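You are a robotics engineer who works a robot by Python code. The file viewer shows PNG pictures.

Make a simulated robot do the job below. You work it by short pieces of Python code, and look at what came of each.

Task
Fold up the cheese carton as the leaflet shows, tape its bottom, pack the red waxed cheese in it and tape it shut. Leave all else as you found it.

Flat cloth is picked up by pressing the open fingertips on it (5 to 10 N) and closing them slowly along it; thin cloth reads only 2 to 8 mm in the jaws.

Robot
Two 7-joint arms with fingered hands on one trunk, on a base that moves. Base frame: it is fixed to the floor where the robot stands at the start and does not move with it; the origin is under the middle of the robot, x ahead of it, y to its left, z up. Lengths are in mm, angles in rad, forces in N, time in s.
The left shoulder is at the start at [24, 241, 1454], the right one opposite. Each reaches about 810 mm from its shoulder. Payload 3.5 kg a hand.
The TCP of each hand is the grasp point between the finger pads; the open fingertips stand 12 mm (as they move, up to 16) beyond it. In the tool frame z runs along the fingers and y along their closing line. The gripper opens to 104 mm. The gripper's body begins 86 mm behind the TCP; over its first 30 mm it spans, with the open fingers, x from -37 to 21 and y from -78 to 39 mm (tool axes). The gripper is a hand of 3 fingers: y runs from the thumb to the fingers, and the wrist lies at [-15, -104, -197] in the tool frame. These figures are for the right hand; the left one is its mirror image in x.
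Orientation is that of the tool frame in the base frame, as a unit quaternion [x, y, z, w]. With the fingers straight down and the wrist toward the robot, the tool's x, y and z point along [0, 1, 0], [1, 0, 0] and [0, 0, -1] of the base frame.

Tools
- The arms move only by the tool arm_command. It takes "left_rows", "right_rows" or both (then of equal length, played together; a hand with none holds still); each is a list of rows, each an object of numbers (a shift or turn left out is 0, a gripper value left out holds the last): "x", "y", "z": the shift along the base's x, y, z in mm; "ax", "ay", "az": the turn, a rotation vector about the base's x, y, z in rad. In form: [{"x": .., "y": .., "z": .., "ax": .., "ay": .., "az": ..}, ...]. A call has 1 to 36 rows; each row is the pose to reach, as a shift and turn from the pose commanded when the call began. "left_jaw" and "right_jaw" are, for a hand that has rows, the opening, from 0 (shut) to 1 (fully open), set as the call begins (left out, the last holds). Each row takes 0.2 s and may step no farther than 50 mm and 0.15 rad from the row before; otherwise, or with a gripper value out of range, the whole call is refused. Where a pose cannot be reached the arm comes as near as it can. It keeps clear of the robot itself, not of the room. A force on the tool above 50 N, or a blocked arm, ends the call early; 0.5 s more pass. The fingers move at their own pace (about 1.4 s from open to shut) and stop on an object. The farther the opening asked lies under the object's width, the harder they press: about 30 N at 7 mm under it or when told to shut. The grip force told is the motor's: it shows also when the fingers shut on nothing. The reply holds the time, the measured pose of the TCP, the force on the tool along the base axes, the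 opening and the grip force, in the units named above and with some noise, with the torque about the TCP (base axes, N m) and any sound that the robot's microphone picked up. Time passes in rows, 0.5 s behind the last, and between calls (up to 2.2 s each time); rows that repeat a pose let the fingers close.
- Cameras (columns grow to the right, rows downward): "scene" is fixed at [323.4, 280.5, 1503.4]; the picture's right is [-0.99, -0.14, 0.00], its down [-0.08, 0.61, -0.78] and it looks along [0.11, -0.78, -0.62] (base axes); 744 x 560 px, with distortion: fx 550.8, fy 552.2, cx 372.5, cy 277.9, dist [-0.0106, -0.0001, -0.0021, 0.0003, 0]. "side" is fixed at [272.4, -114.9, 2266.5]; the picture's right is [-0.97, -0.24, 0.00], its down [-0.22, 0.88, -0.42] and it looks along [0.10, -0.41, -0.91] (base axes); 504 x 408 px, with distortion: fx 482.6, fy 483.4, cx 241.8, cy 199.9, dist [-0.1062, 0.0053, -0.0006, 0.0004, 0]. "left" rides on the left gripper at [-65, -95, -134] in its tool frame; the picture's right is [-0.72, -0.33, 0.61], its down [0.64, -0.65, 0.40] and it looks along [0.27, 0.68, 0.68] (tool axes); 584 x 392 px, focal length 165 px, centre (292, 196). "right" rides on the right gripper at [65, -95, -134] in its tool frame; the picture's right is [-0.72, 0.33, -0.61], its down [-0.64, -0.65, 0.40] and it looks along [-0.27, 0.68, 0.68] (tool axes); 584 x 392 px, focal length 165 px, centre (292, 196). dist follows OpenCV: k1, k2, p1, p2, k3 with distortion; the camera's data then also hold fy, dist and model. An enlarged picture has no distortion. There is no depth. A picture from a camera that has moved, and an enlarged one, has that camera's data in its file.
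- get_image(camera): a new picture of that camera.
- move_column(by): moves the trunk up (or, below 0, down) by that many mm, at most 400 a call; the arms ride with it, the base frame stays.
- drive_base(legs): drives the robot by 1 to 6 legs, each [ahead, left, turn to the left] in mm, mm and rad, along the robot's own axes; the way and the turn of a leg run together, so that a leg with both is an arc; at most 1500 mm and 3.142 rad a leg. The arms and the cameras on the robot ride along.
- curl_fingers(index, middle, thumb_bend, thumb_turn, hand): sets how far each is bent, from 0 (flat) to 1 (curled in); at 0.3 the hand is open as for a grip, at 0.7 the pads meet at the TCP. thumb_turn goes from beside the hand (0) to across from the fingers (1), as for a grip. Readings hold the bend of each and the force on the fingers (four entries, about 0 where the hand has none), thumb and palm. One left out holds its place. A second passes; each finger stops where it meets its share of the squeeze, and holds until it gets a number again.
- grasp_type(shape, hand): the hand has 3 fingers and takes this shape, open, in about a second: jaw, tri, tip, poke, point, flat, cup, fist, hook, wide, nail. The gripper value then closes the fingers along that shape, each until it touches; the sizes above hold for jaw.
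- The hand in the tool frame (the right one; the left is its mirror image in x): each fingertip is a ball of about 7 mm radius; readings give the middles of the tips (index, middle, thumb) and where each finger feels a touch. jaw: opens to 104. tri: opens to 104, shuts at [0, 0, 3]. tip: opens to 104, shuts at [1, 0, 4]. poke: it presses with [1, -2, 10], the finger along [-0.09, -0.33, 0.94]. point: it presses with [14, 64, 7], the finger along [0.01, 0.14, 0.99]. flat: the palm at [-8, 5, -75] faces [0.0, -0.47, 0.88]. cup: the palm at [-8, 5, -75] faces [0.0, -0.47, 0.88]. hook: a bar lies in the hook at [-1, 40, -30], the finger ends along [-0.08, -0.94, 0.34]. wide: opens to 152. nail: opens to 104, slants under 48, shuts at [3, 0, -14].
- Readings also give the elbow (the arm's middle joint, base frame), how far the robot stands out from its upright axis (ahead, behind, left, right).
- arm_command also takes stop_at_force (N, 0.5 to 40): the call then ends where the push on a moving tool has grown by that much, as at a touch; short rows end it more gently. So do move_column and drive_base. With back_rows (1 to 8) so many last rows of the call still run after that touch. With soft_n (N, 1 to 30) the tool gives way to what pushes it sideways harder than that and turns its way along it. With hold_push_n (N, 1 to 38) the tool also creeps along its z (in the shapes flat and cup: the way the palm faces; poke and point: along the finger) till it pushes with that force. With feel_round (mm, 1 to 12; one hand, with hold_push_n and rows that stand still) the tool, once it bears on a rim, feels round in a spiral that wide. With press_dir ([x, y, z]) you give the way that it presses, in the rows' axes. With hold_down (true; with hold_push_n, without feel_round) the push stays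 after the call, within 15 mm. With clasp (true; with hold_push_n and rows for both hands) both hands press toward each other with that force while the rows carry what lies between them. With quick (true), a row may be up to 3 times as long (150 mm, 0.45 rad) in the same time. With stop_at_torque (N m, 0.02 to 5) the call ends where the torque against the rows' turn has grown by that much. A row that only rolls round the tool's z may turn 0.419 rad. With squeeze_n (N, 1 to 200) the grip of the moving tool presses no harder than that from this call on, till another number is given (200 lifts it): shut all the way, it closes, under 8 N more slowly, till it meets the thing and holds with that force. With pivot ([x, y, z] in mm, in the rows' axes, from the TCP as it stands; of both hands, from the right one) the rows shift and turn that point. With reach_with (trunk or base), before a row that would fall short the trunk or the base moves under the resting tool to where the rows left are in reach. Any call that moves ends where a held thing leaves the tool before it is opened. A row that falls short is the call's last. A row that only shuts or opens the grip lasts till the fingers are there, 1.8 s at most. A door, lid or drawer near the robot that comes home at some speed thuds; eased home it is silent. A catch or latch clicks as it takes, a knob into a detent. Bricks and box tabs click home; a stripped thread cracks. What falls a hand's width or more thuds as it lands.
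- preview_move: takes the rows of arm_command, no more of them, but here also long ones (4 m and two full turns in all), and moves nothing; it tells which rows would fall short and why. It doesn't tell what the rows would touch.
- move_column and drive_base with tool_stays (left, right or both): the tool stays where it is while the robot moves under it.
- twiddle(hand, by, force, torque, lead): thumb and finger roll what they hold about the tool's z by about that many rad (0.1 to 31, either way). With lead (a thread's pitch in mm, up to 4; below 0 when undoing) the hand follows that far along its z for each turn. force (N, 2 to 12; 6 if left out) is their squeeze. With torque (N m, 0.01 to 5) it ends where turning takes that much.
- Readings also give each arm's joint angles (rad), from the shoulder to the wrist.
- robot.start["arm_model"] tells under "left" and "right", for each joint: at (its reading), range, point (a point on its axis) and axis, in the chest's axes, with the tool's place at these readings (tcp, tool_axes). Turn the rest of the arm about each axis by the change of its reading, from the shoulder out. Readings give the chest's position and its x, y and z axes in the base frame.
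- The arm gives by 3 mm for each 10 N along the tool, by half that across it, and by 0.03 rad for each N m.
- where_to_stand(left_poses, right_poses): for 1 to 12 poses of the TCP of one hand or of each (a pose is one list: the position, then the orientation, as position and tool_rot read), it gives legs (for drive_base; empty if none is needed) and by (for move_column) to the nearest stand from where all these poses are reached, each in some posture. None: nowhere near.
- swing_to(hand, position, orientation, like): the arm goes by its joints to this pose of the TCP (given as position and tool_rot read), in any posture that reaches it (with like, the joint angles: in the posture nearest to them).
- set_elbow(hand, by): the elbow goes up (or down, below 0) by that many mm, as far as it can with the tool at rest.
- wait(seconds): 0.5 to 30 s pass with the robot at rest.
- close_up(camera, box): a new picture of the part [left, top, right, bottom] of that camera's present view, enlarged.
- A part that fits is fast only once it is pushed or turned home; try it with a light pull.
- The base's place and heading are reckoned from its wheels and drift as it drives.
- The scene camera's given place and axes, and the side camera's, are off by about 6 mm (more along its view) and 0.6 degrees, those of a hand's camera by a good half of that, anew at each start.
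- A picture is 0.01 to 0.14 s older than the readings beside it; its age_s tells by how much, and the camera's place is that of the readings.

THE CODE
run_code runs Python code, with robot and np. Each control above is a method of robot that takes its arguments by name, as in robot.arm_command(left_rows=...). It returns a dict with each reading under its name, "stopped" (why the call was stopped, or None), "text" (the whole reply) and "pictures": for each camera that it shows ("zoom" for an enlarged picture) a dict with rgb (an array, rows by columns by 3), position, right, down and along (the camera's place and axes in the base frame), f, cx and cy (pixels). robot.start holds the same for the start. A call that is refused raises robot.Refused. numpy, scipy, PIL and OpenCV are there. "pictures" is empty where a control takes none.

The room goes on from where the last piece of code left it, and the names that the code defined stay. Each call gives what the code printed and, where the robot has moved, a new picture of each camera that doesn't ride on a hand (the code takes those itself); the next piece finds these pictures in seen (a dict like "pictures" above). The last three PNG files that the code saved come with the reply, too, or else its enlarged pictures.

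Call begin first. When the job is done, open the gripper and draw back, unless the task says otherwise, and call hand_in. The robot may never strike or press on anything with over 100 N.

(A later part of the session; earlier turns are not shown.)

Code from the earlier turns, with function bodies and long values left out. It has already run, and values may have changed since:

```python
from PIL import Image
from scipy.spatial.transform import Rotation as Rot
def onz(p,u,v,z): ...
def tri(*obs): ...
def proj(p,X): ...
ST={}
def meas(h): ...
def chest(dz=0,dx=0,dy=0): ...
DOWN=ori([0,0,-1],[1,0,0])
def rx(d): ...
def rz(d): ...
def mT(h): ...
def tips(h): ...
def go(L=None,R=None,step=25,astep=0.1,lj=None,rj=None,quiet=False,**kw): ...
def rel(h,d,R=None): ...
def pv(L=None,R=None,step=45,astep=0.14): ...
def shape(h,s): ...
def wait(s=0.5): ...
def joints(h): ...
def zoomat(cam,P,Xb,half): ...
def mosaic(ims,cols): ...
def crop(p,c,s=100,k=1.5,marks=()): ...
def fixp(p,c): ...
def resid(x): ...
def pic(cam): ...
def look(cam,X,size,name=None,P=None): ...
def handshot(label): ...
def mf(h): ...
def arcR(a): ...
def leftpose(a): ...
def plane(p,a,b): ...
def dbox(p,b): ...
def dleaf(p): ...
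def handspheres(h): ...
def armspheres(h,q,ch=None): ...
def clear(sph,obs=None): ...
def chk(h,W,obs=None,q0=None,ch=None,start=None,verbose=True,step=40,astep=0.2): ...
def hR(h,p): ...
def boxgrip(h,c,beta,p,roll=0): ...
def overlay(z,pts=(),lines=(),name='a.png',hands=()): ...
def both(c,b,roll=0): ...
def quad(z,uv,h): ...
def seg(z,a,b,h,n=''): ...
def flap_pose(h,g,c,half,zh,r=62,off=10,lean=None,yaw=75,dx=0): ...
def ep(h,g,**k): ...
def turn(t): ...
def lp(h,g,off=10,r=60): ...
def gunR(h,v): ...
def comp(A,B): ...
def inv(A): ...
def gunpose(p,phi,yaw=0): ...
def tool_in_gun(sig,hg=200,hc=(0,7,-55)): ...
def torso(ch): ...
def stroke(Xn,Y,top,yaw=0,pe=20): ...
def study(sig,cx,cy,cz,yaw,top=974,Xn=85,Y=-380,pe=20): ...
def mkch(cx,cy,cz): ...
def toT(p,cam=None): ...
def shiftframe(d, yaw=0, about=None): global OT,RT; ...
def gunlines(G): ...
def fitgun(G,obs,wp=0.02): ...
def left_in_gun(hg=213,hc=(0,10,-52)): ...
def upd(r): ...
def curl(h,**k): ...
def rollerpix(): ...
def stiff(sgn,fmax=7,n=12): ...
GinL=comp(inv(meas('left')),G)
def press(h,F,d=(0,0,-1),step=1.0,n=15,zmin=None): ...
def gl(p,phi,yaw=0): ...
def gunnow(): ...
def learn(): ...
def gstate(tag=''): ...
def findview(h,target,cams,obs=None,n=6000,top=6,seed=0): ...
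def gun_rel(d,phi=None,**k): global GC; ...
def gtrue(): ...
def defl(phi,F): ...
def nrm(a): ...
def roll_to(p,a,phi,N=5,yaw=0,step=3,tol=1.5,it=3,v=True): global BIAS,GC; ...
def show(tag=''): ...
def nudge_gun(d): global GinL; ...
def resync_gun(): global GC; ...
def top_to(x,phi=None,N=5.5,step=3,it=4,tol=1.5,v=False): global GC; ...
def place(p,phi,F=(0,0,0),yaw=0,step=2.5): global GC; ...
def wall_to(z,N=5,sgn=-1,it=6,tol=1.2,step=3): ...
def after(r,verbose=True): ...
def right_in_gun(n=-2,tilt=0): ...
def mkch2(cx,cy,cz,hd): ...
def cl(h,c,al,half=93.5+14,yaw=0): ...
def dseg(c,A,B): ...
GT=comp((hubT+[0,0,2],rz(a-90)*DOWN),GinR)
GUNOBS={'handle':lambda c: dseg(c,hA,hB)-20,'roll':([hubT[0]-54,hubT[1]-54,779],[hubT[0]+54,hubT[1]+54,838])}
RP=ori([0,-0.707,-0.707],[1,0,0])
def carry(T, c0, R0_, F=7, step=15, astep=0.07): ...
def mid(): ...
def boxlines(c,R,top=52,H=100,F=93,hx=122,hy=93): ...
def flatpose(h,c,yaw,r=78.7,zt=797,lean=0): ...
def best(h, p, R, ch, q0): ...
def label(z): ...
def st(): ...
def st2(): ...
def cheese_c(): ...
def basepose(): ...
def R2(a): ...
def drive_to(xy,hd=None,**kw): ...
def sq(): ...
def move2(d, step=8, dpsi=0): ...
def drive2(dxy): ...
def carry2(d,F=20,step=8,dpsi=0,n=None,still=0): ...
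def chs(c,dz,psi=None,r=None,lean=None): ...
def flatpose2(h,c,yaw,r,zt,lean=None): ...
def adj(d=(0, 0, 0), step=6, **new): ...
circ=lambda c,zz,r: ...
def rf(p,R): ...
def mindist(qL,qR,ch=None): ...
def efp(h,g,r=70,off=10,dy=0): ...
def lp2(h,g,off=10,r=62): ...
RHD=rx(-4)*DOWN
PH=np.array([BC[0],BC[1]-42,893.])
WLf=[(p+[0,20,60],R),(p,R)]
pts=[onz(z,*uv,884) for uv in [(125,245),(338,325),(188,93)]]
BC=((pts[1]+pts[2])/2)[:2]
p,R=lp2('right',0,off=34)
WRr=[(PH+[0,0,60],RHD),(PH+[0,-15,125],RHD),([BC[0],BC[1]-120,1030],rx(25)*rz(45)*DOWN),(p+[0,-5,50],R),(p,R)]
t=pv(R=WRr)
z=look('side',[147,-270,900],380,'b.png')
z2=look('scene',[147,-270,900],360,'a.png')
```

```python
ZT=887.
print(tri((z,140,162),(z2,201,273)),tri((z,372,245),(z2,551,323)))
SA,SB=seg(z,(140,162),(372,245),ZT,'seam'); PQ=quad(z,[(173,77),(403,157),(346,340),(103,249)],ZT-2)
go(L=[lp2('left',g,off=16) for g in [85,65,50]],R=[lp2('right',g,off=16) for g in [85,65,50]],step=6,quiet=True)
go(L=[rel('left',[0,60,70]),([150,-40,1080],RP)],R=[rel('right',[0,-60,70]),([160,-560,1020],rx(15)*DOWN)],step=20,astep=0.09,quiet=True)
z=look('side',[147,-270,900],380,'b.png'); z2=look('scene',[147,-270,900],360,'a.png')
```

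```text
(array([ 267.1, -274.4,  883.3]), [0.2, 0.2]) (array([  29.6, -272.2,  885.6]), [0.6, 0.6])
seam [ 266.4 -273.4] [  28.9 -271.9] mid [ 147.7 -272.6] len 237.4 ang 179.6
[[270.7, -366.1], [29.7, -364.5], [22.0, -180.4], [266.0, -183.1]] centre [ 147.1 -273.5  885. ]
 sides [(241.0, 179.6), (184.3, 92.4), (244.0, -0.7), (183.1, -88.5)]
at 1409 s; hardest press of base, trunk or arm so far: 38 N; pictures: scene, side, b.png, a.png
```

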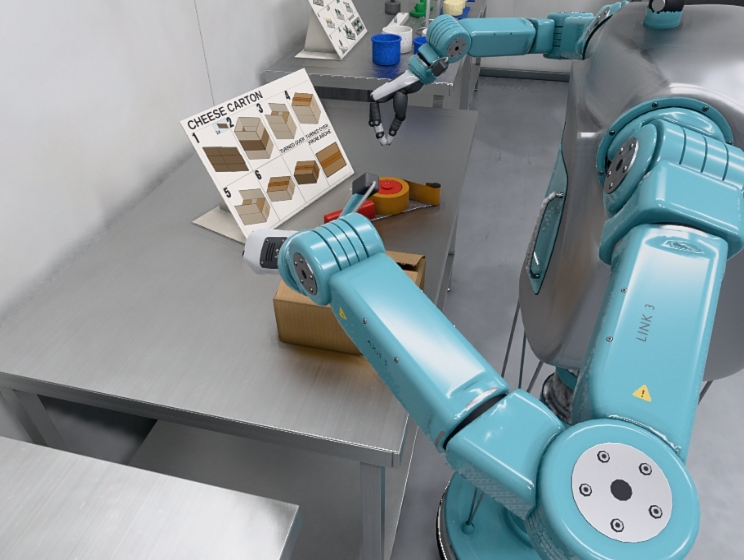

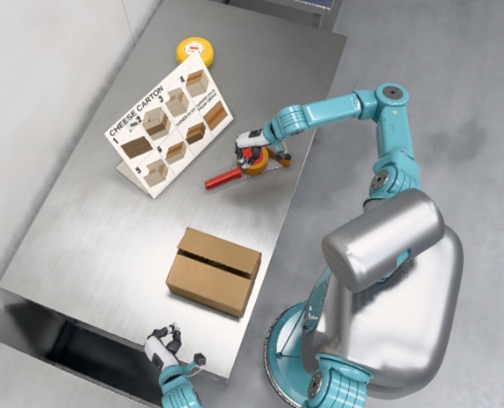

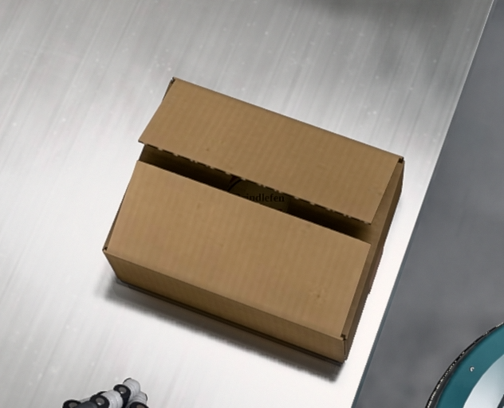

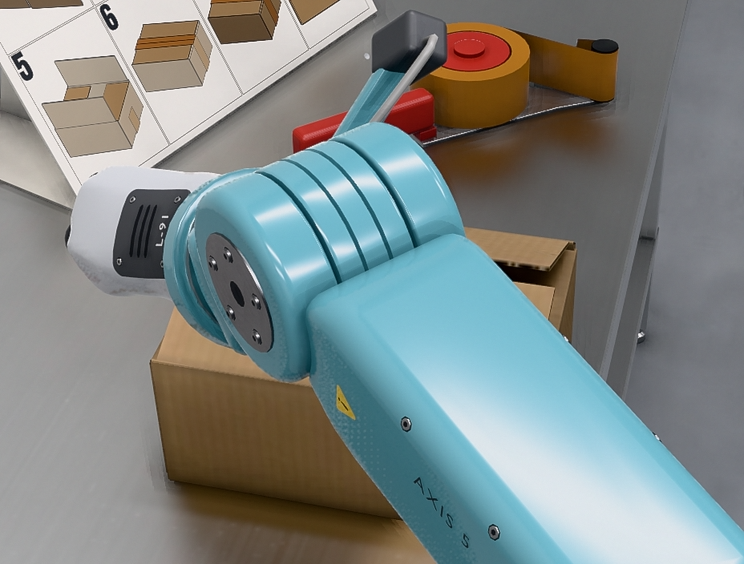

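```python
ZT=886.; YS=-273.; XF=268.5; XN=26.
def gl0(p,phi,yaw=0): return comp(gunpose(p,phi,yaw),inv(GinL))
PATH=[((XF+60,YS,ZT+60),110),((XF+30,YS,ZT-55),135),((XF+12,YS,ZT-55),135),((XF+12,YS,ZT-10),130),((XF+5,YS,ZT+25),105),((XF-10,YS,ZT+12),88),((XF-60,YS,ZT+12),80),((XF-110,YS,ZT+12),72)]
PATH2=[((XF-110,YS,ZT+12),72),((XN+10,YS,ZT+12),68),((XN-18,YS,ZT+8),45),((XN-12,YS,ZT-15),24),((XN-12,YS,ZT-63),24),((XN-12,YS,ZT-63),46),((XN-60,YS,ZT-50),52)]
RA=(np.array([XN+70,YS,ZT+10.]),rz(90)*DOWN); RH=rx(42)*DOWN; RB_=(np.array([147,YS-65,ZT+9.]),RH)
BOXC={'box':([24,-368,779],[271,-180,888])}
qL0=np.array([0.91,0.39,-0.74,2.0,0.66,-0.7,1.83])
def evalstand(cx,cy,cz,hd,P,Rp):
    ch=mkch2(cx,cy,cz,hd); q=qL0; o=[]; wc=(999,)
    qR,eR,mR=best('right',*Rp,ch,np.array([0.8,0.4,-1.1,1.7,1.1,-1.2,-0.5]))
    md=999
    for p,ph in P:
        q,e,m=best('left',*gl0(p,ph),ch,q); o.append(round(float(m),2) if e<2 else -round(e)); c=clear(armspheres('left',q,ch),BOXC)[0]
        if c[0]<wc[0]: wc=c
        md=min(md,mindist(q,qR,ch)[0])
    print((cx,cy,cz,hd),o,wc,'R',round(float(mR),2) if eR<2 else -round(eR),clear(armspheres('right',qR,ch))[0],'LR',md)
for hd in [-0.25,-0.5]:
    for cy in [-300,-230,-160]:
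        for cz in [1130,1200]:
            evalstand(-225 if cz<1150 else -235,cy,cz,hd,PATH,RA)
for cx in [-400,-460]:
    for cy in [-330,-260]:
        for cz in [1150,1230]: evalstand(cx,cy,cz,0,PATH2,RB_)
```

```text
(-225, -300, 1130, -0.25) [0.92, 0.82, 0.86, 0.92, 0.66, 0.35, 0.06, -39] (22, 'elbow', 'nb') R 0.59 (175, 'knuck', 'table') LR 22
(-235, -300, 1200, -0.25) [0.93, 0.67, 0.78, 0.87, 0.74, 0.45, 0.19, -8] (69, 'elbow', 'nb') R 0.58 (175, 'knuck', 'table') LR 44
(-225, -230, 1130, -0.25) [0.78, 0.69, 0.75, 0.81, 0.75, 0.43, 0.17, -16] (-18, 'elbow', 'nb') R 0.63 (172, 'elbow', 'table') LR 35
(-235, -230, 1200, -0.25) [0.78, 0.46, 0.72, 0.88, 0.83, 0.53, 0.28, 0.1] (36, 'elbow', 'nb') R 0.7 (175, 'knuck', 'table') LR 51
(-225, -160, 1130, -0.25) [0.69, 0.55, 0.66, 0.75, 0.7, 0.58, 0.33, 0.14] (-15, 'elbow', 'nb') R 0.59 (175, 'knuck', 'table') LR 51
(-235, -160, 1200, -0.25) [0.69, -11, 0.34, 0.67, 0.79, 0.68, 0.43, 0.26] (18, 'elbow', 'nb') R 0.69 (175, 'knuck', 'table') LR 51
(-225, -300, 1130, -0.5) [0.75, 1.12, 1.02, 0.88, 0.41, 0.12, -35, -74] (3, 'elbow', 'nb') R 0.32 (175, 'knuck', 'table') LR 6
(-235, -300, 1200, -0.5) [0.8, 1.07, 1.1, 1.0, 0.49, 0.22, -8, -38] (55, 'elbow', 'nb') R 0.29 (175, 'knuck', 'table') LR 13
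(-225, -230, 1130, -0.5) [0.81, 1.06, 1.08, 0.94, 0.47, 0.19, -19, -57] (-8, 'elbow', 'nb') R 0.51 (175, 'knuck', 'table') LR -10
(-235, -230, 1200, -0.5) [0.86, 0.99, 1.03, 1.07, 0.55, 0.29, 0.07, -22] (27, 'elbow', 'nb') R 0.48 (175, 'knuck', 'table') LR 26
(-225, -160, 1130, -0.5) [0.93, 0.89, 0.92, 0.95, 0.59, 0.32, 0.1, -19] (0, 'elbow', 'nb') R 0.67 (175, 'knuck', 'table') LR 30
(-235, -160, 1200, -0.5) [0.94, 0.83, 0.86, 0.92, 0.67, 0.42, 0.21, 0.08] (10, 'elbow', 'nb') R 0.64 (175, 'knuck', 'table') LR 51
(-400, -330, 1150, 0) [0.74, 0.2, 0.1, 0.38, 0.55, 0.31, 0.12] (115, 'wrist', 'box') R 0.73 (153, 'fore', 'table') LR 111
(-400, -330, 1230, 0) [0.81, 0.35, 0.34, 0.68, 0.88, 0.59, 0.39] (115, 'wrist', 'box') R 0.69 (153, 'knuck', 'table') LR 111
(-400, -260, 1150, 0) [0.78, 0.28, 0.18, 0.45, 0.62, 0.39, 0.2] (115, 'wrist', 'box') R 0.84 (153, 'knuck', 'table') LR 111
(-400, -260, 1230, 0) [0.77, 0.42, 0.41, 0.75, 0.73, 0.66, 0.46] (115, 'wrist', 'box') R 0.85 (153, 'knuck', 'table') LR 111
(-460, -330, 1150, 0) [0.97, 0.43, 0.28, 0.53, 0.7, 0.48, 0.28] (115, 'wrist', 'box') R 0.69 (153, 'knuck', 'table') LR 111
(-460, -330, 1230, 0) [0.67, 0.56, 0.5, 0.83, 0.89, 0.75, 0.53] (115, 'wrist', 'box') R 0.68 (153, 'knuck', 'table') LR 111
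(-460, -260, 1150, 0) [0.69, 0.5, 0.36, 0.6, 0.77, 0.55, 0.35] (115, 'wrist', 'box') R 0.76 (153, 'knuck', 'table') LR 111
(-460, -260, 1230, 0) [0.58, 0.63, 0.57, 0.9, 0.82, 0.82, 0.59] (115, 'wrist', 'box') R 0.74 (153, 'knuck', 'table') LR 111
at 1409 s; hardest press of base, trunk or arm so far: 38 N; pictures: none, as the robot has not moved
```

```python
evalstand(-235,-262,1215,-0.2,PATH,RA); evalstand(-420,-235,1215,-0.2,PATH2,RB_); evalstand(-420,-262,1215,0,PATH2,RB_)
shape('right','wide'); shape('left','jaw')
zs=look('scene',[180,-660,810],300); zd=look('side',[180,-660,810],340)
GR=comp(GT,right_in_gun(-2)); print(GR[0])
W=[(GR[0]+[0,0,90],GR[1])]
chk('right',W+[GR]); go(R=W,rj=1.0,step=20)
zs=look('scene',[180,-680,850],300); overlay(zs,hands=['right'],lines=gunlines(GT),name='a.png'); zd=look('side',[180,-680,850],340); overlay(zd,hands=['right'],lines=gunlines(GT),name='b.png')
```

```text
(-235, -262, 1215, -0.2) [0.77, -2, 0.59, 0.85, 0.85, 0.56, 0.3, 0.11] (68, 'elbow', 'nb') R 0.69 (175, 'knuck', 'table') LR 51
(-420, -235, 1215, -0.2) [0.8, 0.32, 0.33, 0.66, 0.7, 0.57, 0.38] (115, 'wrist', 'box') R 0.69 (153, 'knuck', 'table') LR 111
(-420, -262, 1215, 0) [0.69, 0.45, 0.41, 0.73, 0.83, 0.65, 0.44] (115, 'wrist', 'box') R 0.76 (153, 'knuck', 'table') LR 111
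[ 176.1 -703.   809. ]
r [ 176.1 -703.   899. ] err 0.0 marg 0.63 j4 [(178, 'knuck', 'table'), (193, 'knuck', 'leaflet')] elb [-158. -764. 1129.]
r [ 176.1 -703.   809. ] err 0.0 marg 0.82 j6 [(88, 'knuck', 'table'), (105, 'palm', 'table')] elb [-156. -742. 1090.]
R p [ 176.2 -703.6  900.8] err [ 0.1 -0.6  1.8] rot [ 0.4  0.  -0.1] F [ 0.4 -0.6 -0.9] M [-0.0, 0.04, -0.02] w 151.7 g 0.0 ff [0.1, 0.0, 0.0, 0.0, 0.0, 0.1]
at 1415 s; hardest press of base, trunk or arm so far: 38 N; pictures: scene, side, a.png, b.png
```

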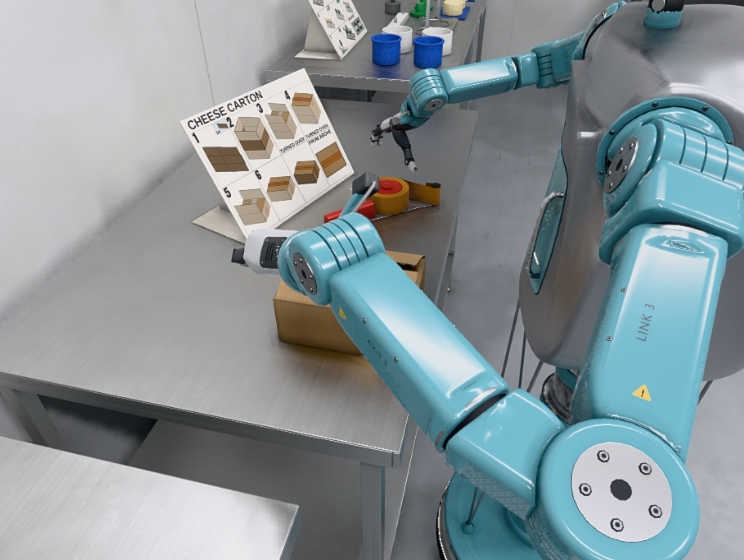

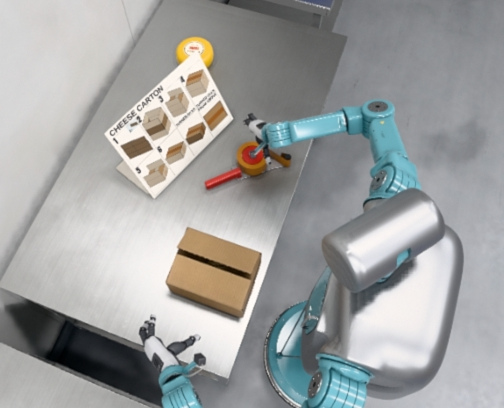

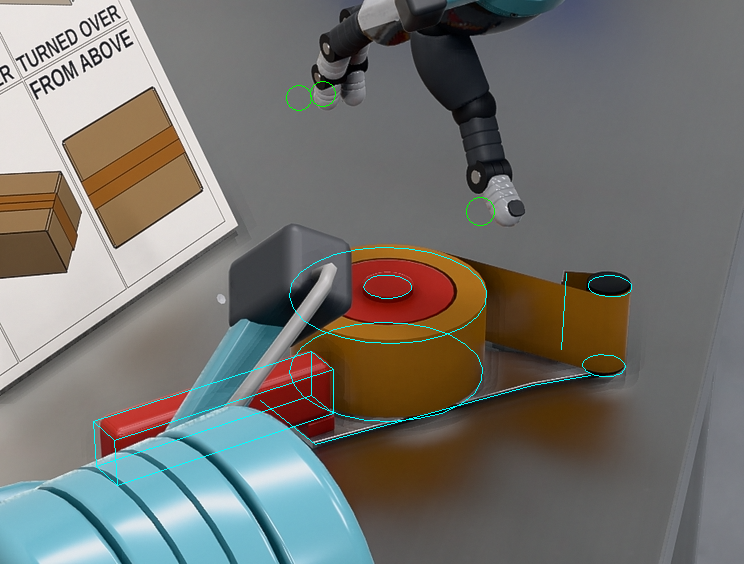

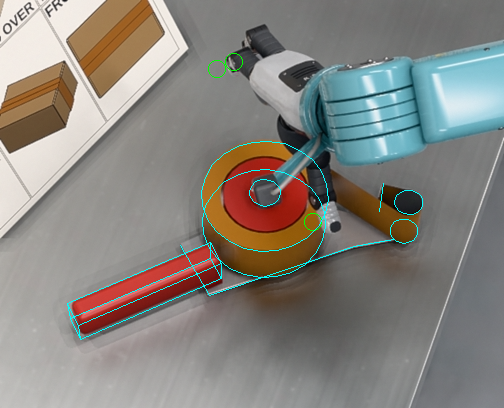

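```python
T=tips('right'); ER=[]
for i,uv2,uv in [(2,(505,211),(333,219)),(0,(326,96),(235,62))]:
    X,res=tri((zs,*uv2),(zd,*uv)); print(i,X-T[i],res, onz(zd,*uv,T[i][2])-T[i]); ER.append(onz(zd,*uv,T[i][2])-T[i])
zl=look('side',meas('left')[0],240); overlay(zl,hands=['left'],name='b.png'); print(tips('left'),[proj(zl,p) for p in tips('left')])
```

```text
2 [-12.5  -9.7  -3.1] [1.4, 1.4] [-14.3  -8.    0. ]
0 [-11.6 -13.7  -3.6] [0.4, 0.4] [-12.  -11.3   0. ]
[[ 209.   -45.9 1082.8]
 [ 210.1  -34.4 1069.8]
 [  90.5  -42.  1078.5]] [array([172.2, 158.3]), array([166.6, 179.3]), array([348.7, 232.4])]
at 1415 s; hardest press of base, trunk or arm so far: 38 N; pictures: b.png
```

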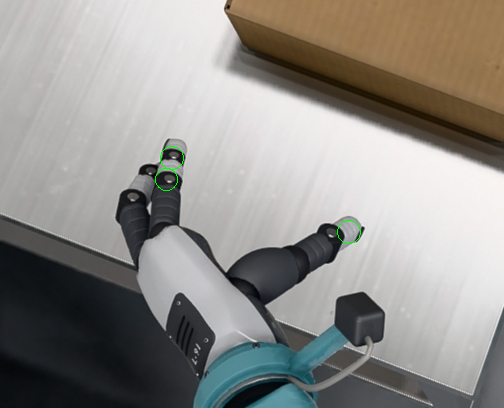

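```python
shiftframe([0,-5],yaw=-1.13,about=[150,-42,0]); print(tips('right')-T, basepose())
GR2=(GR[0]+[0,3.5,0],GR[1])
go(R=[(GR2[0]+[0,0,50],GR[1])],step=12,quiet=True)
go(R=[(GR2[0]+[0,0,-3],GR[1])],step=5,stop_at_force=6)
zs=look('scene',[180,-680,830],260); overlay(zs,hands=['right'],name='a.png')
go(R=[rel('right',[0,0,0])]*8,rj=0,squeeze_n=28); wait(.5); print(ST['right_fingertips'],ST.get('right_touch'),mf('right'),mT('right'))
zs=look('scene',[180,-680,830],260); overlay(zs,hands=['right'],lines=gunlines(GT),name='c.png'); zd=look('side',[180,-680,830],300); overlay(zd,hands=['right'],lines=gunlines(GT),name='b.png')
```

```text
[[-14.1  -6.6   0. ]
 [-14.4  -6.4   0. ]
 [-11.9  -4.2   0. ]] (array([-296.8, -255.2]), np.float64(-0.01608355562744382))
R p [ 175.8 -698.8  808.1] err [-0.3  0.7  2.1] rot [-0.2 -0.1  0.4] F [-0.5 -0.5  0.6] M [0.0, -0.02, 0.02] w 151.7 g 0.0 ff [0.0, 0.1, 0.0, 0.0, 0.0, 0.0]
R p [ 174.7 -697.4  805.6] err [-1.4  2.1 -0.4] rot [-0.2 -0.2  0.4] F [-2.7  1.4  2.6] M [-0.03, -0.07, 0.0] w 102.0 g 28.2 ff [25.9, 14.4, 0.0, 0.0, 44.7, 0.1]
[[6.1, 67.2, -3.7], [-11.7, 62.7, 1.9], [-0.2, -53.7, 1.8]] [[8.3, 60.7, -26.9], [-11.3, 59.5, 2.1], [2.2, -45.4, -27.8]] [-1.7  1.2  2.1] [-0. -0.  0.]
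at 1423 s; hardest press of base, trunk or arm so far: 38 N; pictures: scene, side, a.png, c.png, b.png
```

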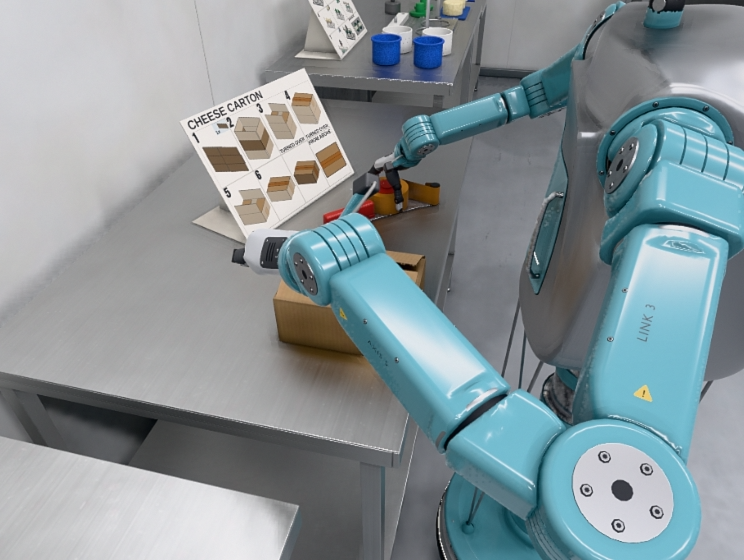

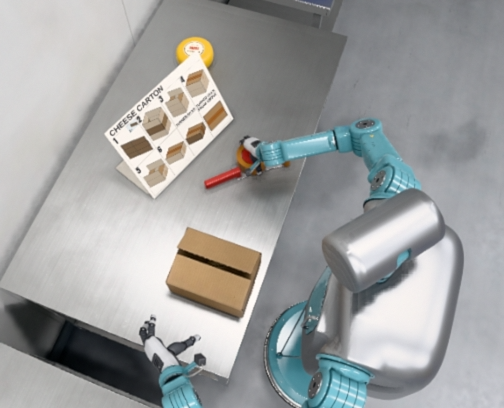

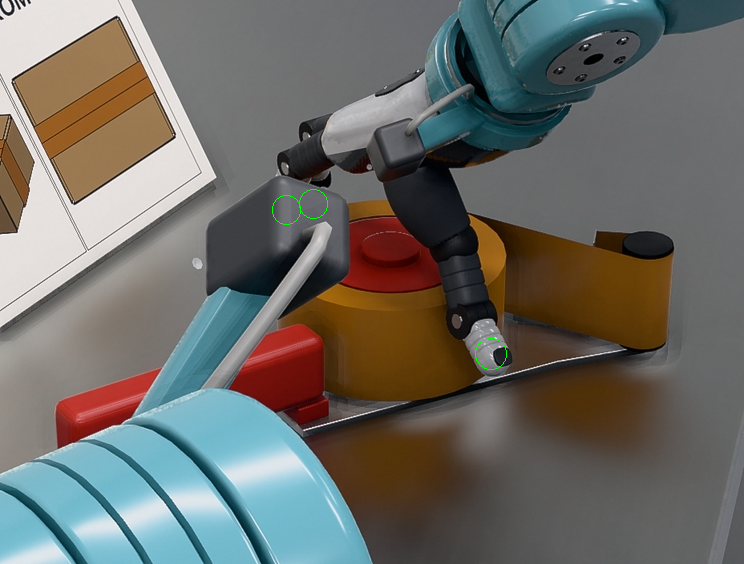

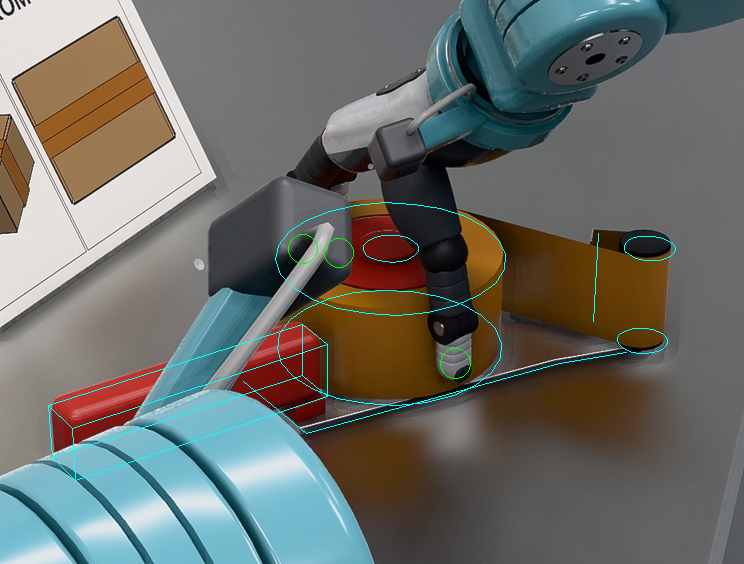

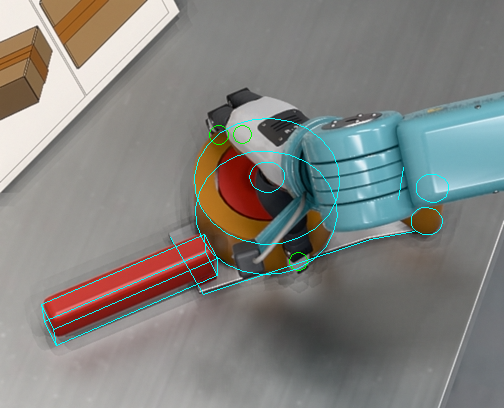

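```python
go(R=[rel('right',[0,0,0])]*4,rj=0.9,quiet=True)
go(R=[(GR2[0]+[-1,-1,6],GR[1])],step=4,quiet=True)
go(R=[rel('right',[0,0,0])]*8,rj=0,squeeze_n=28); wait(.5); print(ST['right_fingertips'],ST.get('right_touch'),mf('right'),mT('right'))
zz=meas('right')[0][2]
go(R=[rel('right',[0,0,25])],step=4); wait(1.5); print(ST['right_fingertips'],ST.get('right_touch'),mf('right'),mT('right'))
GinR=inv(right_in_gun(-(zz-807))); G=comp(meas('right'),GinR)
zs=look('scene',[180,-680,850],260); overlay(zs,hands=['right'],lines=gunlines(G),name='c.png'); zd=look('side',[180,-680,850],300); overlay(zd,hands=['right'],lines=gunlines(G),name='b.png')
```

```text
R p [ 174.8 -697.6  815.5] err [-0.3  2.9  0.5] rot [-0.2 -0.2  0.4] F [-1.3  2.   1.2] M [-0.03, -0.04, 0.03] w 107.2 g 28.2 ff [18.4, 12.1, 0.0, 0.1, 32.5, 0.1]
[[5.7, 65.6, -2.7], [-11.0, 63.7, 1.1], [0.2, -52.4, 3.2]] [[6.7, 61.1, -17.9], [-11.2, 60.1, 1.2], [1.3, -45.2, -19.0]] [-1.4  1.5  1.9] [-0.  -0.1  0. ]
R p [ 175.5 -700.3  838.8] err [ 0.4  0.2 -1.2] rot [-0.2 -0.1  0.2] F [-0.5  0.4 -4.9] M [-0.01, 0.05, 0.0] w 106.5 g 27.8 ff [16.7, 12.8, 0.1, 0.0, 30.2, 0.1]
[[5.7, 65.6, -2.7], [-11.3, 64.4, 1.6], [-0.7, -52.9, 2.6]] [[7.1, 61.4, -16.3], [-10.7, 59.4, 1.2], [0.2, -45.6, -18.0]] [ 0.2  0.3 -4.3] [-0.1  0.1  0. ]
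at 1434 s; hardest press of base, trunk or arm so far: 38 N; pictures: scene, side, c.png, b.png
```

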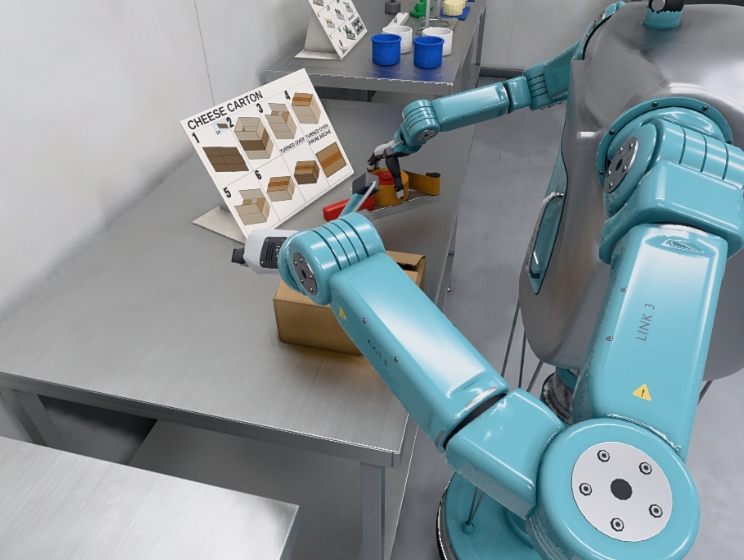

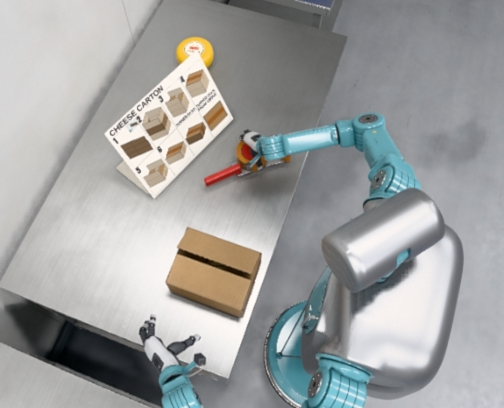

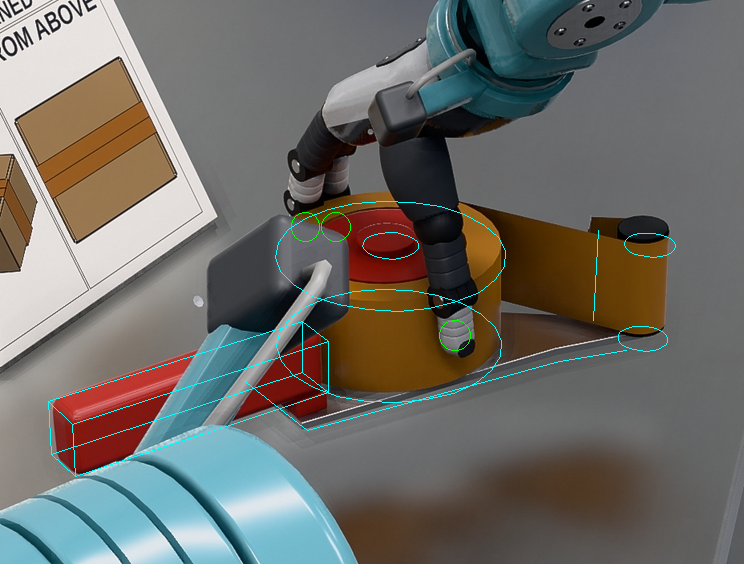

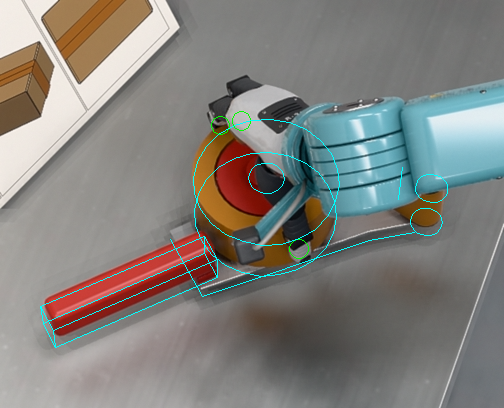

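```python
wait(5); print(ST.get('right_touch'),ST['right_gripper_width'],ST['right_finger forces'])
zs2=look('scene',[180,-680,850],260)
A=np.stack([zs['rgb'].mean(2),zs2['rgb'].mean(2),zs2['rgb'].mean(2)],-1).astype(np.uint8); Image.fromarray(A).save('a.png')
GinR=inv((np.array([106.5,54.5,-6.]),Rot.identity()))
HUB=np.array([235,-350,1130.])
GH=gunpose([0,0,0],90); GH=(HUB-GH[1].apply([106.5,60,0]),GH[1]); RHo=comp(GH,inv(GinR)); print(GH[0],RHo[0],RHo[1].as_matrix().round(2))
WRh=[rel('right',[0,0,90]),([200,-600,1020],rz(-15)*rx(10)*DOWN),([220,-470,1110],rx(-35)*RHo[1]),RHo]
LH=comp(GH,left_in_gun(213,(0,10,35))); LH2=comp(GH,left_in_gun(213,(0,10,-55))); print(LH[0],LH2[0],LH[1].as_matrix().round(2))
chk('right',WRh); pv(R=WRh)
chk('left',[(LH[0]+[-20,110,-20],LH[1]),LH,LH2]); print(chest()[0])
```

```text
[[5.9, 58.6, -9.8], [-11.5, 58.4, 1.8], [1.1, -45.3, -18.1]] 113.7 [14.9, 13.4, 0.0, 0.0, 28.7, 0.1]
[ 175.  -350.  1023.5] [ 229.5 -356.  1130. ] [[0. 1. 0.]
 [0. 0. 1.]
 [1. 0. 0.]]
[ 197.5 -316.  1236.5] [ 197.5 -406.  1236.5] [[ 0.  1.  0.]
 [ 0.  0. -1.]
 [-1.  0.  0.]]
r [ 175.1 -700.5  930. ] err 0.0 marg 0.57 j6 [(149, 'knuck', 'table'), (166, 'palm', 'table')] elb [-161. -762. 1133.]
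r [ 200. -600. 1020.] err 0.0 marg 0.49 j4 [(222, 'knuck', 'leaflet'), (231, 'knuck', 'table')] elb [-146. -764. 1152.]
r [ 220. -470. 1110.] err 0.0 marg 0.64 j4 [(269, 'knuck', 'leaflet'), (306, 'palm', 'leaflet')] elb [-127. -736. 1109.]
r [ 229.5 -356.  1130. ] err 0.0 marg 0.68 j4 [(210, 'elbow', 'table'), (213, 'fore', 'table')] elb [-121. -651. 1023.]
PV 17 every row is in reach
right fingertips at the last pose, as now bent (base frame): [[588.0, -561.0, 1136.0], [587.0, -557.0, 1119.0], [469.0, -549.0, 1129.0]]
l [ 177.5 -206.  1216.5] err 0.0 marg 0.31 j4 [(148, 'elbow', 'nb'), (160, 'fore', 'nb')] elb [ -94.  146. 1038.]
l [ 197.5 -316.  1236.5] err 0.0 marg 0.45 j4 [(125, 'elbow', 'nb'), (175, 'fore', 'nb')] elb [ -37.   38. 1030.]
l [ 197.5 -406.  1236.5] err 0.0 marg 0.38 j2 [(146, 'elbow', 'nb'), (190, 'elbow', 'table')] elb [ -29.  -42. 1033.]
[-260.8 -255.3 1253.6]
at 1439 s; hardest press of base, trunk or arm so far: 38 N; pictures: scene, side, a.png
```

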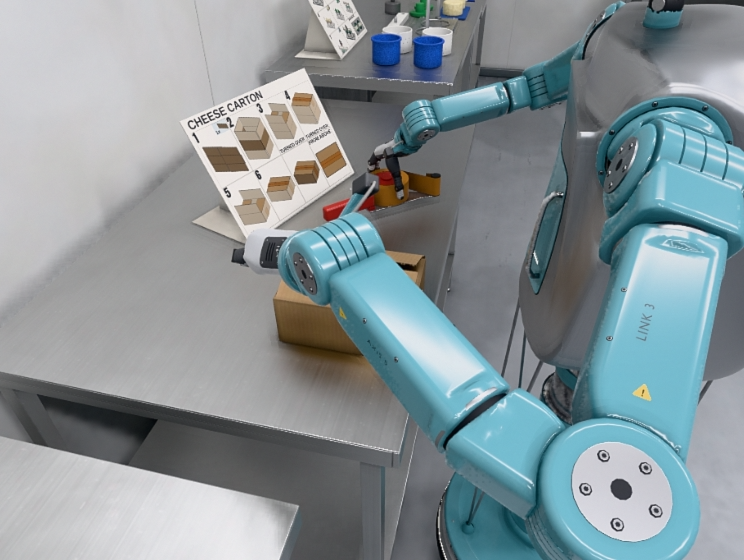

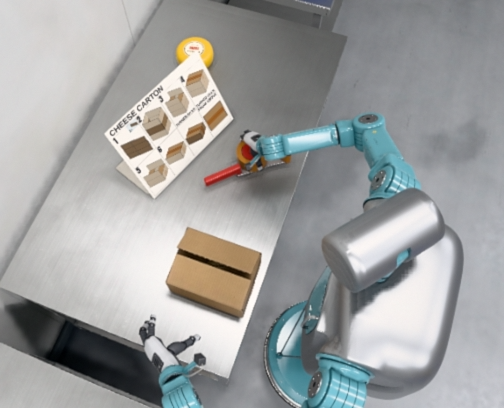

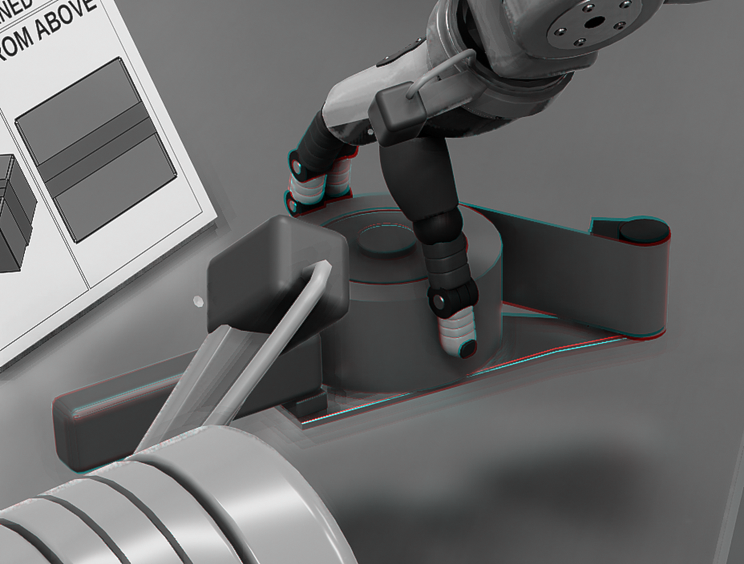

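```python
go(R=WRh,step=22,astep=0.08); print(ST.get('right_touch'),ST['right_gripper_width'])
go(L=[(LH[0]+[-20,130,-20],LH[1])],lj=1.0,squeeze_n=10,step=22,astep=0.09)
G=comp(meas('right'),GinR)
zs=look('scene',G[0]+[40,0,150],380); overlay(zs,lines=gunlines(G),hands=['left'],name='a.png')
zd=look('side',G[0]+[40,0,150],330); overlay(zd,lines=gunlines(G),hands=['left'],name='b.png')
zl=look('left',G[0]+[40,0,170],420); overlay(zl,lines=gunlines(G),name='c.png')
```

```text
R p [ 230.2 -354.6 1129.5] err [ 0.7  1.4 -0.5] rot [-0.1 -0.  -0.5] F [ 0.2 -0.6 -4.6] M [-0.04, -0.0, -0.03] w 105.2 g 27.7 ff [14.8, 14.8, 0.1, 0.0, 29.3, 0.1]
[[7.6, 59.7, -11.6], [-11.7, 59.6, 2.0], [0.2, -46.2, -17.7]] 105.2
L p [ 175.7 -187.6 1216.4] err [-1.8 -1.6 -0.1] rot [ 0.1  0.1 -0.3] F [-0.9 -0.3 -0.1] M [-0.05, -0.0, -0.01] w 101.6 g 0.1 ff [0.0, 0.0, 0.0, 0.0, 0.0, 0.1]
at 1448 s; hardest press of base, trunk or arm so far: 38 N; pictures: scene, side, a.png, b.png, c.png
```

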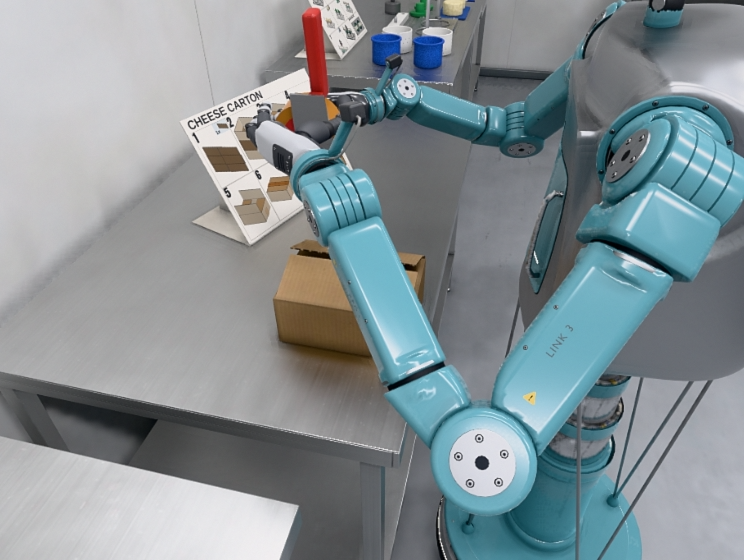

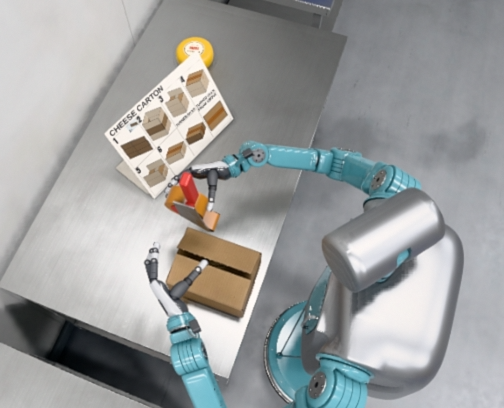

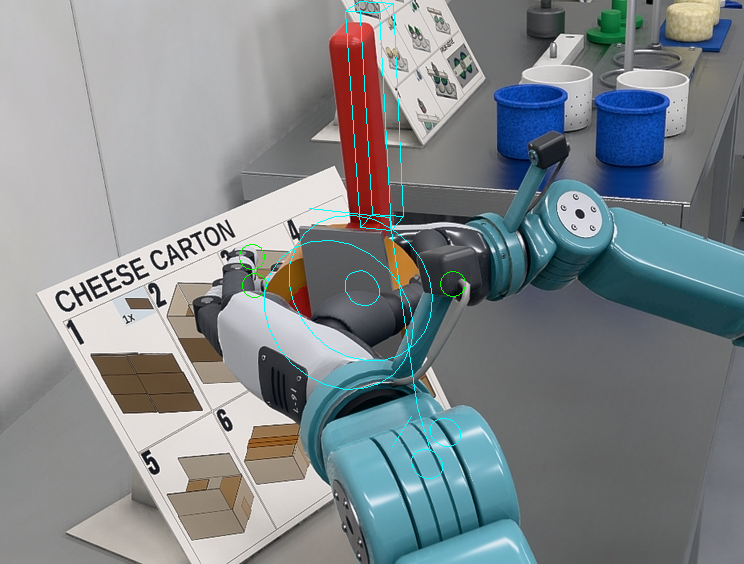

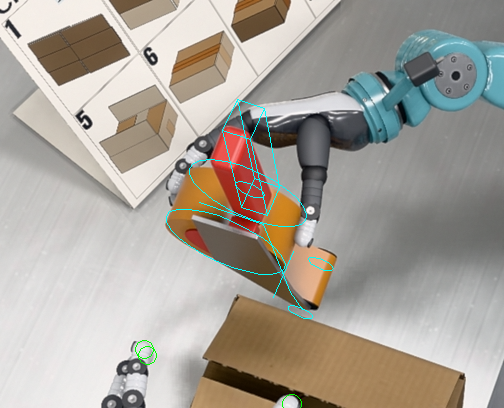

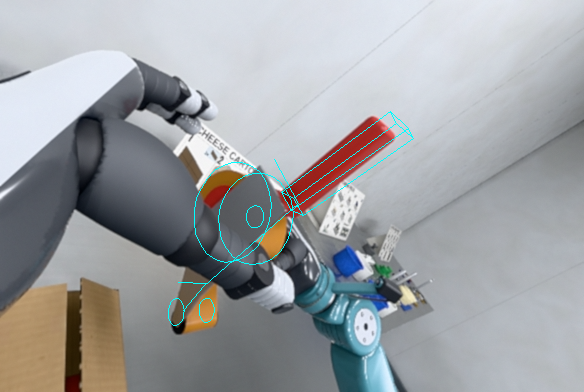

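```python
obs=[(zs,'plate',(385,233)),(zs,'plate2',(299,226)),(zd,'plate',(259,238)),(zd,'plate2',(194,218)),(zs,'hend',(353,27)),(zd,'hend',(231,135)),(zd,'roller2',(305,304))]
GF=fitgun(G,obs)
print(GF[0],GF[1].as_matrix().round(3).tolist())
overlay(zs,lines=gunlines(GF),hands=['left'],name='a.png'); overlay(zd,lines=gunlines(GF),hands=['left'],name='b.png'); overlay(zl,lines=gunlines(GF),name='c.png')
print(proj(zd,tips('left')[0]),proj(zd,tips('left')[2]))
```

```text
fit shift [ 3.3 -9.8 -6. ] rot [-4.1  0.7  5.4] res [-0.4 -0.1  2.5  1.5 -0.1 -3.5 -0.4 -0.3  0.3 -1.2 -1.   2.4 -0.8  1.2]
[ 178.8 -358.6 1016.9] [[0.01, 0.996, -0.087], [0.073, 0.086, 0.994], [0.997, -0.016, -0.072]]
[144.4 349.5] [292.1 404.3]
at 1448 s; hardest press of base, trunk or arm so far: 38 N; pictures: a.png, b.png, c.png
```

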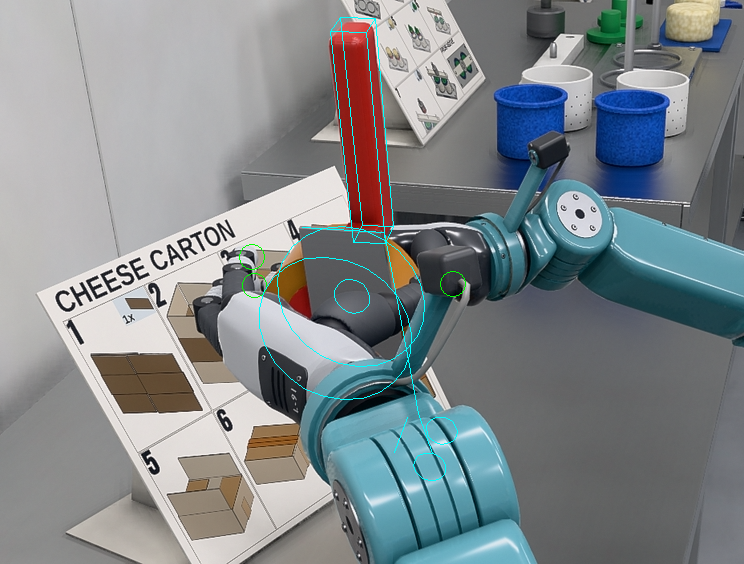

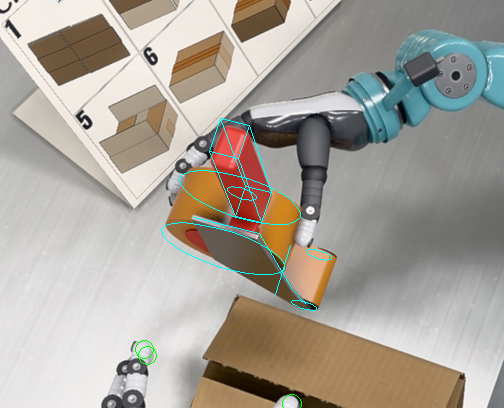

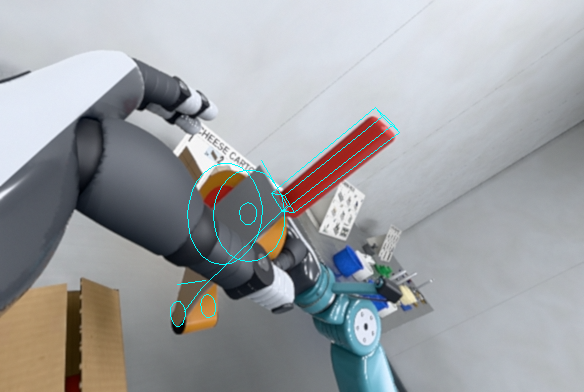

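```python
hc=GF[0]+GF[1].apply([213,32.5,-1]); Q=rz(-2.5)
GF2=(hc+Q.apply(GF[0]-hc)+[-3.5,0,0],Q*GF[1])
go(L=[comp(GF2,left_in_gun(213,(0,10,35)))],step=15)
zd=look('side',hc,260,'b.png'); zl=look('left',hc,300,'c.png')
go(L=[comp(GF2,left_in_gun(213,(0,10,-35)))],step=6,stop_at_force=2)
r=go(L=[comp(GF2,left_in_gun(213,(0,10,-64)))],step=2,stop_at_force=2)
wait(.5); print(mf('left'),mf('right'),ST['left_finger forces'],ST.get('left_touch'))
print(comp(inv(meas('left')),GF2)[0])
zd=look('side',hc,260,'a.png')
```

```text
L p [ 196.9 -306.9 1225.6] err [-1.4  0.  -0.9] rot [-0.1  0.1 -0.2] F [ 0.4 -0.1  0.2] M [-0.01, -0.0, -0.04] w 101.6 g 0.0 ff [0.0, 0.1, 0.0, 0.0, 0.0, 0.0]
L p [ 200.7 -375.7 1228.8] err [-0.6  1.  -2.8] rot [-0.   0.2 -0.1] F [-0.2  0.1 -0.2] M [0.02, -0.04, 0.05] w 101.6 g 0.0 ff [0.1, 0.0, 0.0, 0.0, 0.0, 0.1]
  !! stopped in row 15 (left hand): the force on the tool changed by as much as was asked; the commanded pose now lies on the row's line, as far along as the tool got
  STOPPED stopped in row 15 (left hand): the force on the tool changed by as much as was asked; the commanded pose now lies on the row's line, as far along as the tool got
L p [ 200.5 -401.5 1231.7] err [0. 0. 0.] rot [0. 0. 0.] F [0.5 2.7 0.9] M [0.04, 0.04, -0.03] w 103.0 g 0.1 ff [1.1, 0.1, 0.0, 0.0, 0.0, 1.2]
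[0.7 1.7 0.3] [-0.6 -1.4 -4.9] [0.8, 0.0, 0.1, 0.1, 0.1, 1.0] [[-10.1, 23.3, -72.0], None, None]
[211.4 -19.9 -60.7]
at 1457 s; hardest press of base, trunk or arm so far: 38 N; pictures: scene, side, b.png, c.png, a.png
```

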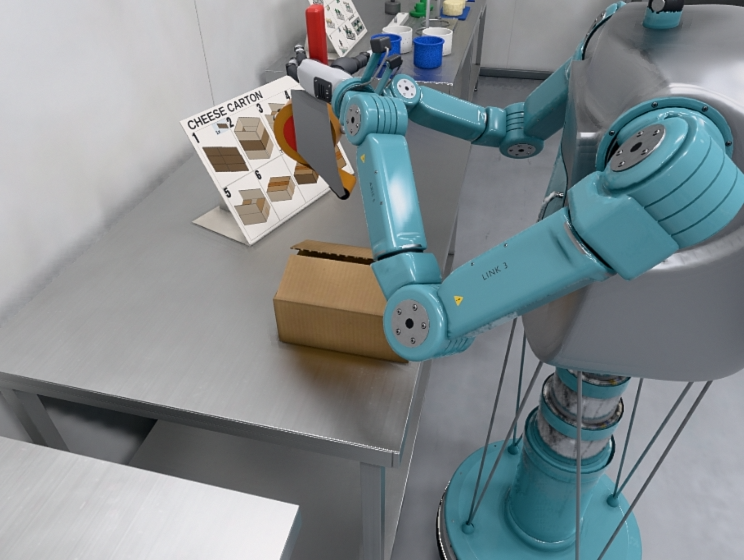

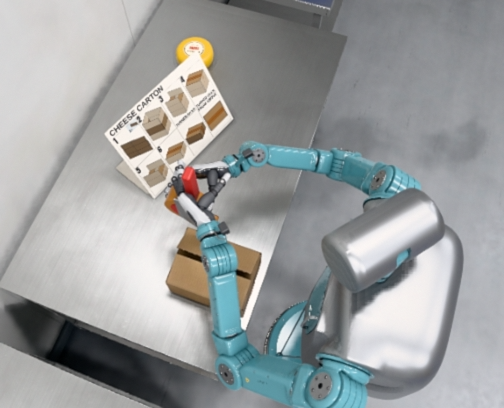

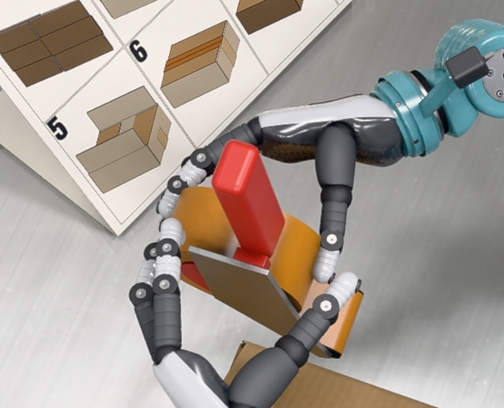

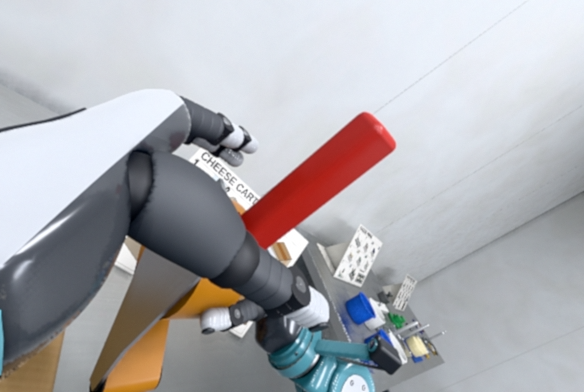

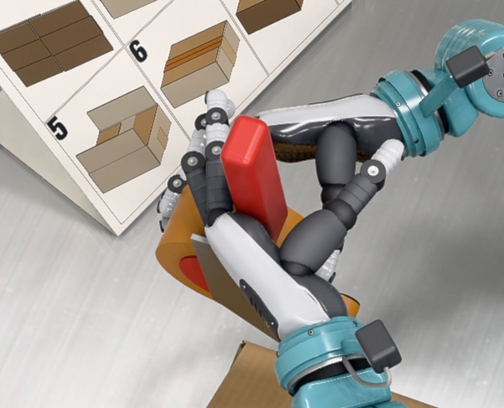

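```python
curl('left',index=0.7,middle=0.7)
curl('left',thumb_bend=0.55,thumb_turn=0.85)
curl('left',index=0.85,middle=0.85)
curl('left',thumb_bend=0.75)
curl('left',index=1.0,middle=1.0,thumb_bend=1.0)
print(ST['right_finger forces'],ST['right_gripper_width'])
zd=look('side',hc,260,'a.png'); zs=look('scene',hc+[0,0,-60],380,'b.png')
```

```text
bend [0.29, 0.51, 0.33, 0.97] tips [[-8.1, 61.0, 0.9], [11.9, 28.6, 6.8], [-0.3, -60.5, 2.4]] ff [0.6, 0.1, 0.0, 0.0, 0.0, 1.1] touch [[-10.2, 22.4, -72.3], None, None] g 0.5 F [0.8 1.4 0.7] [-0.5 -1.6 -4.9] M [0.06, -0.05, -0.02]
bend [0.29, 0.69, 0.55, 0.88] tips [[-9.7, 61.1, 1.5], [11.3, 8.4, 3.5], [-21.2, -30.8, 3.6]] ff [0.6, 0.0, 0.0, 0.0, 0.0, 1.2] touch [[-9.6, 23.2, -72.0], None, None] g 0.4 F [0.5 1.5 0.6] [-0.2 -1.5 -4.8] M [0.04, 0.01, 0.02]
bend [0.33, 0.78, 0.48, 0.9] tips [[-5.1, 55.7, 3.3], [9.4, -8.9, -10.4], [-22.5, -29.5, 2.5]] ff [0.1, 0.0, 0.0, 0.0, 0.0, 1.7] touch None g 0.8 F [0.9 1.7 0.1] [-1.2 -1.6 -3.5] M [-0.01, -0.03, -0.06]
bend [0.33, 0.85, 0.78, 0.9] tips [[-5.1, 55.7, 3.3], [9.0, -12.8, -26.9], [-20.6, 0.1, -1.2]] ff [0.2, 0.6, 0.0, 0.1, 0.1, 1.8] touch [None, [10.3, 22.6, -38.8], None] g 1.5 F [ 1.9  1.6 -0.2] [-2.  -1.6 -4.2] M [0.01, -0.03, -0.09]
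bend [0.51, 0.89, 0.95, 0.87] tips [[-10.8, 29.7, 6.9], [8.6, -14.3, -36.0], [-19.6, 23.8, -16.7]] ff [1.0, 6.4, 0.0, 0.1, 8.8, 6.0] touch [[-10.2, 22.2, -73.0], [11.1, 21.2, -40.4], [-15.1, -1.1, -40.5]] g 11.3 F [2.7 1.9 0.1] [-2.7 -1.8 -4. ] M [0.07, -0.17, -0.06]
[12.1, 14.2, 0.0, 0.0, 28.6, 0.0] 105.7
at 1467 s; hardest press of base, trunk or arm so far: 38 N; pictures: scene, side, a.png, b.png
```

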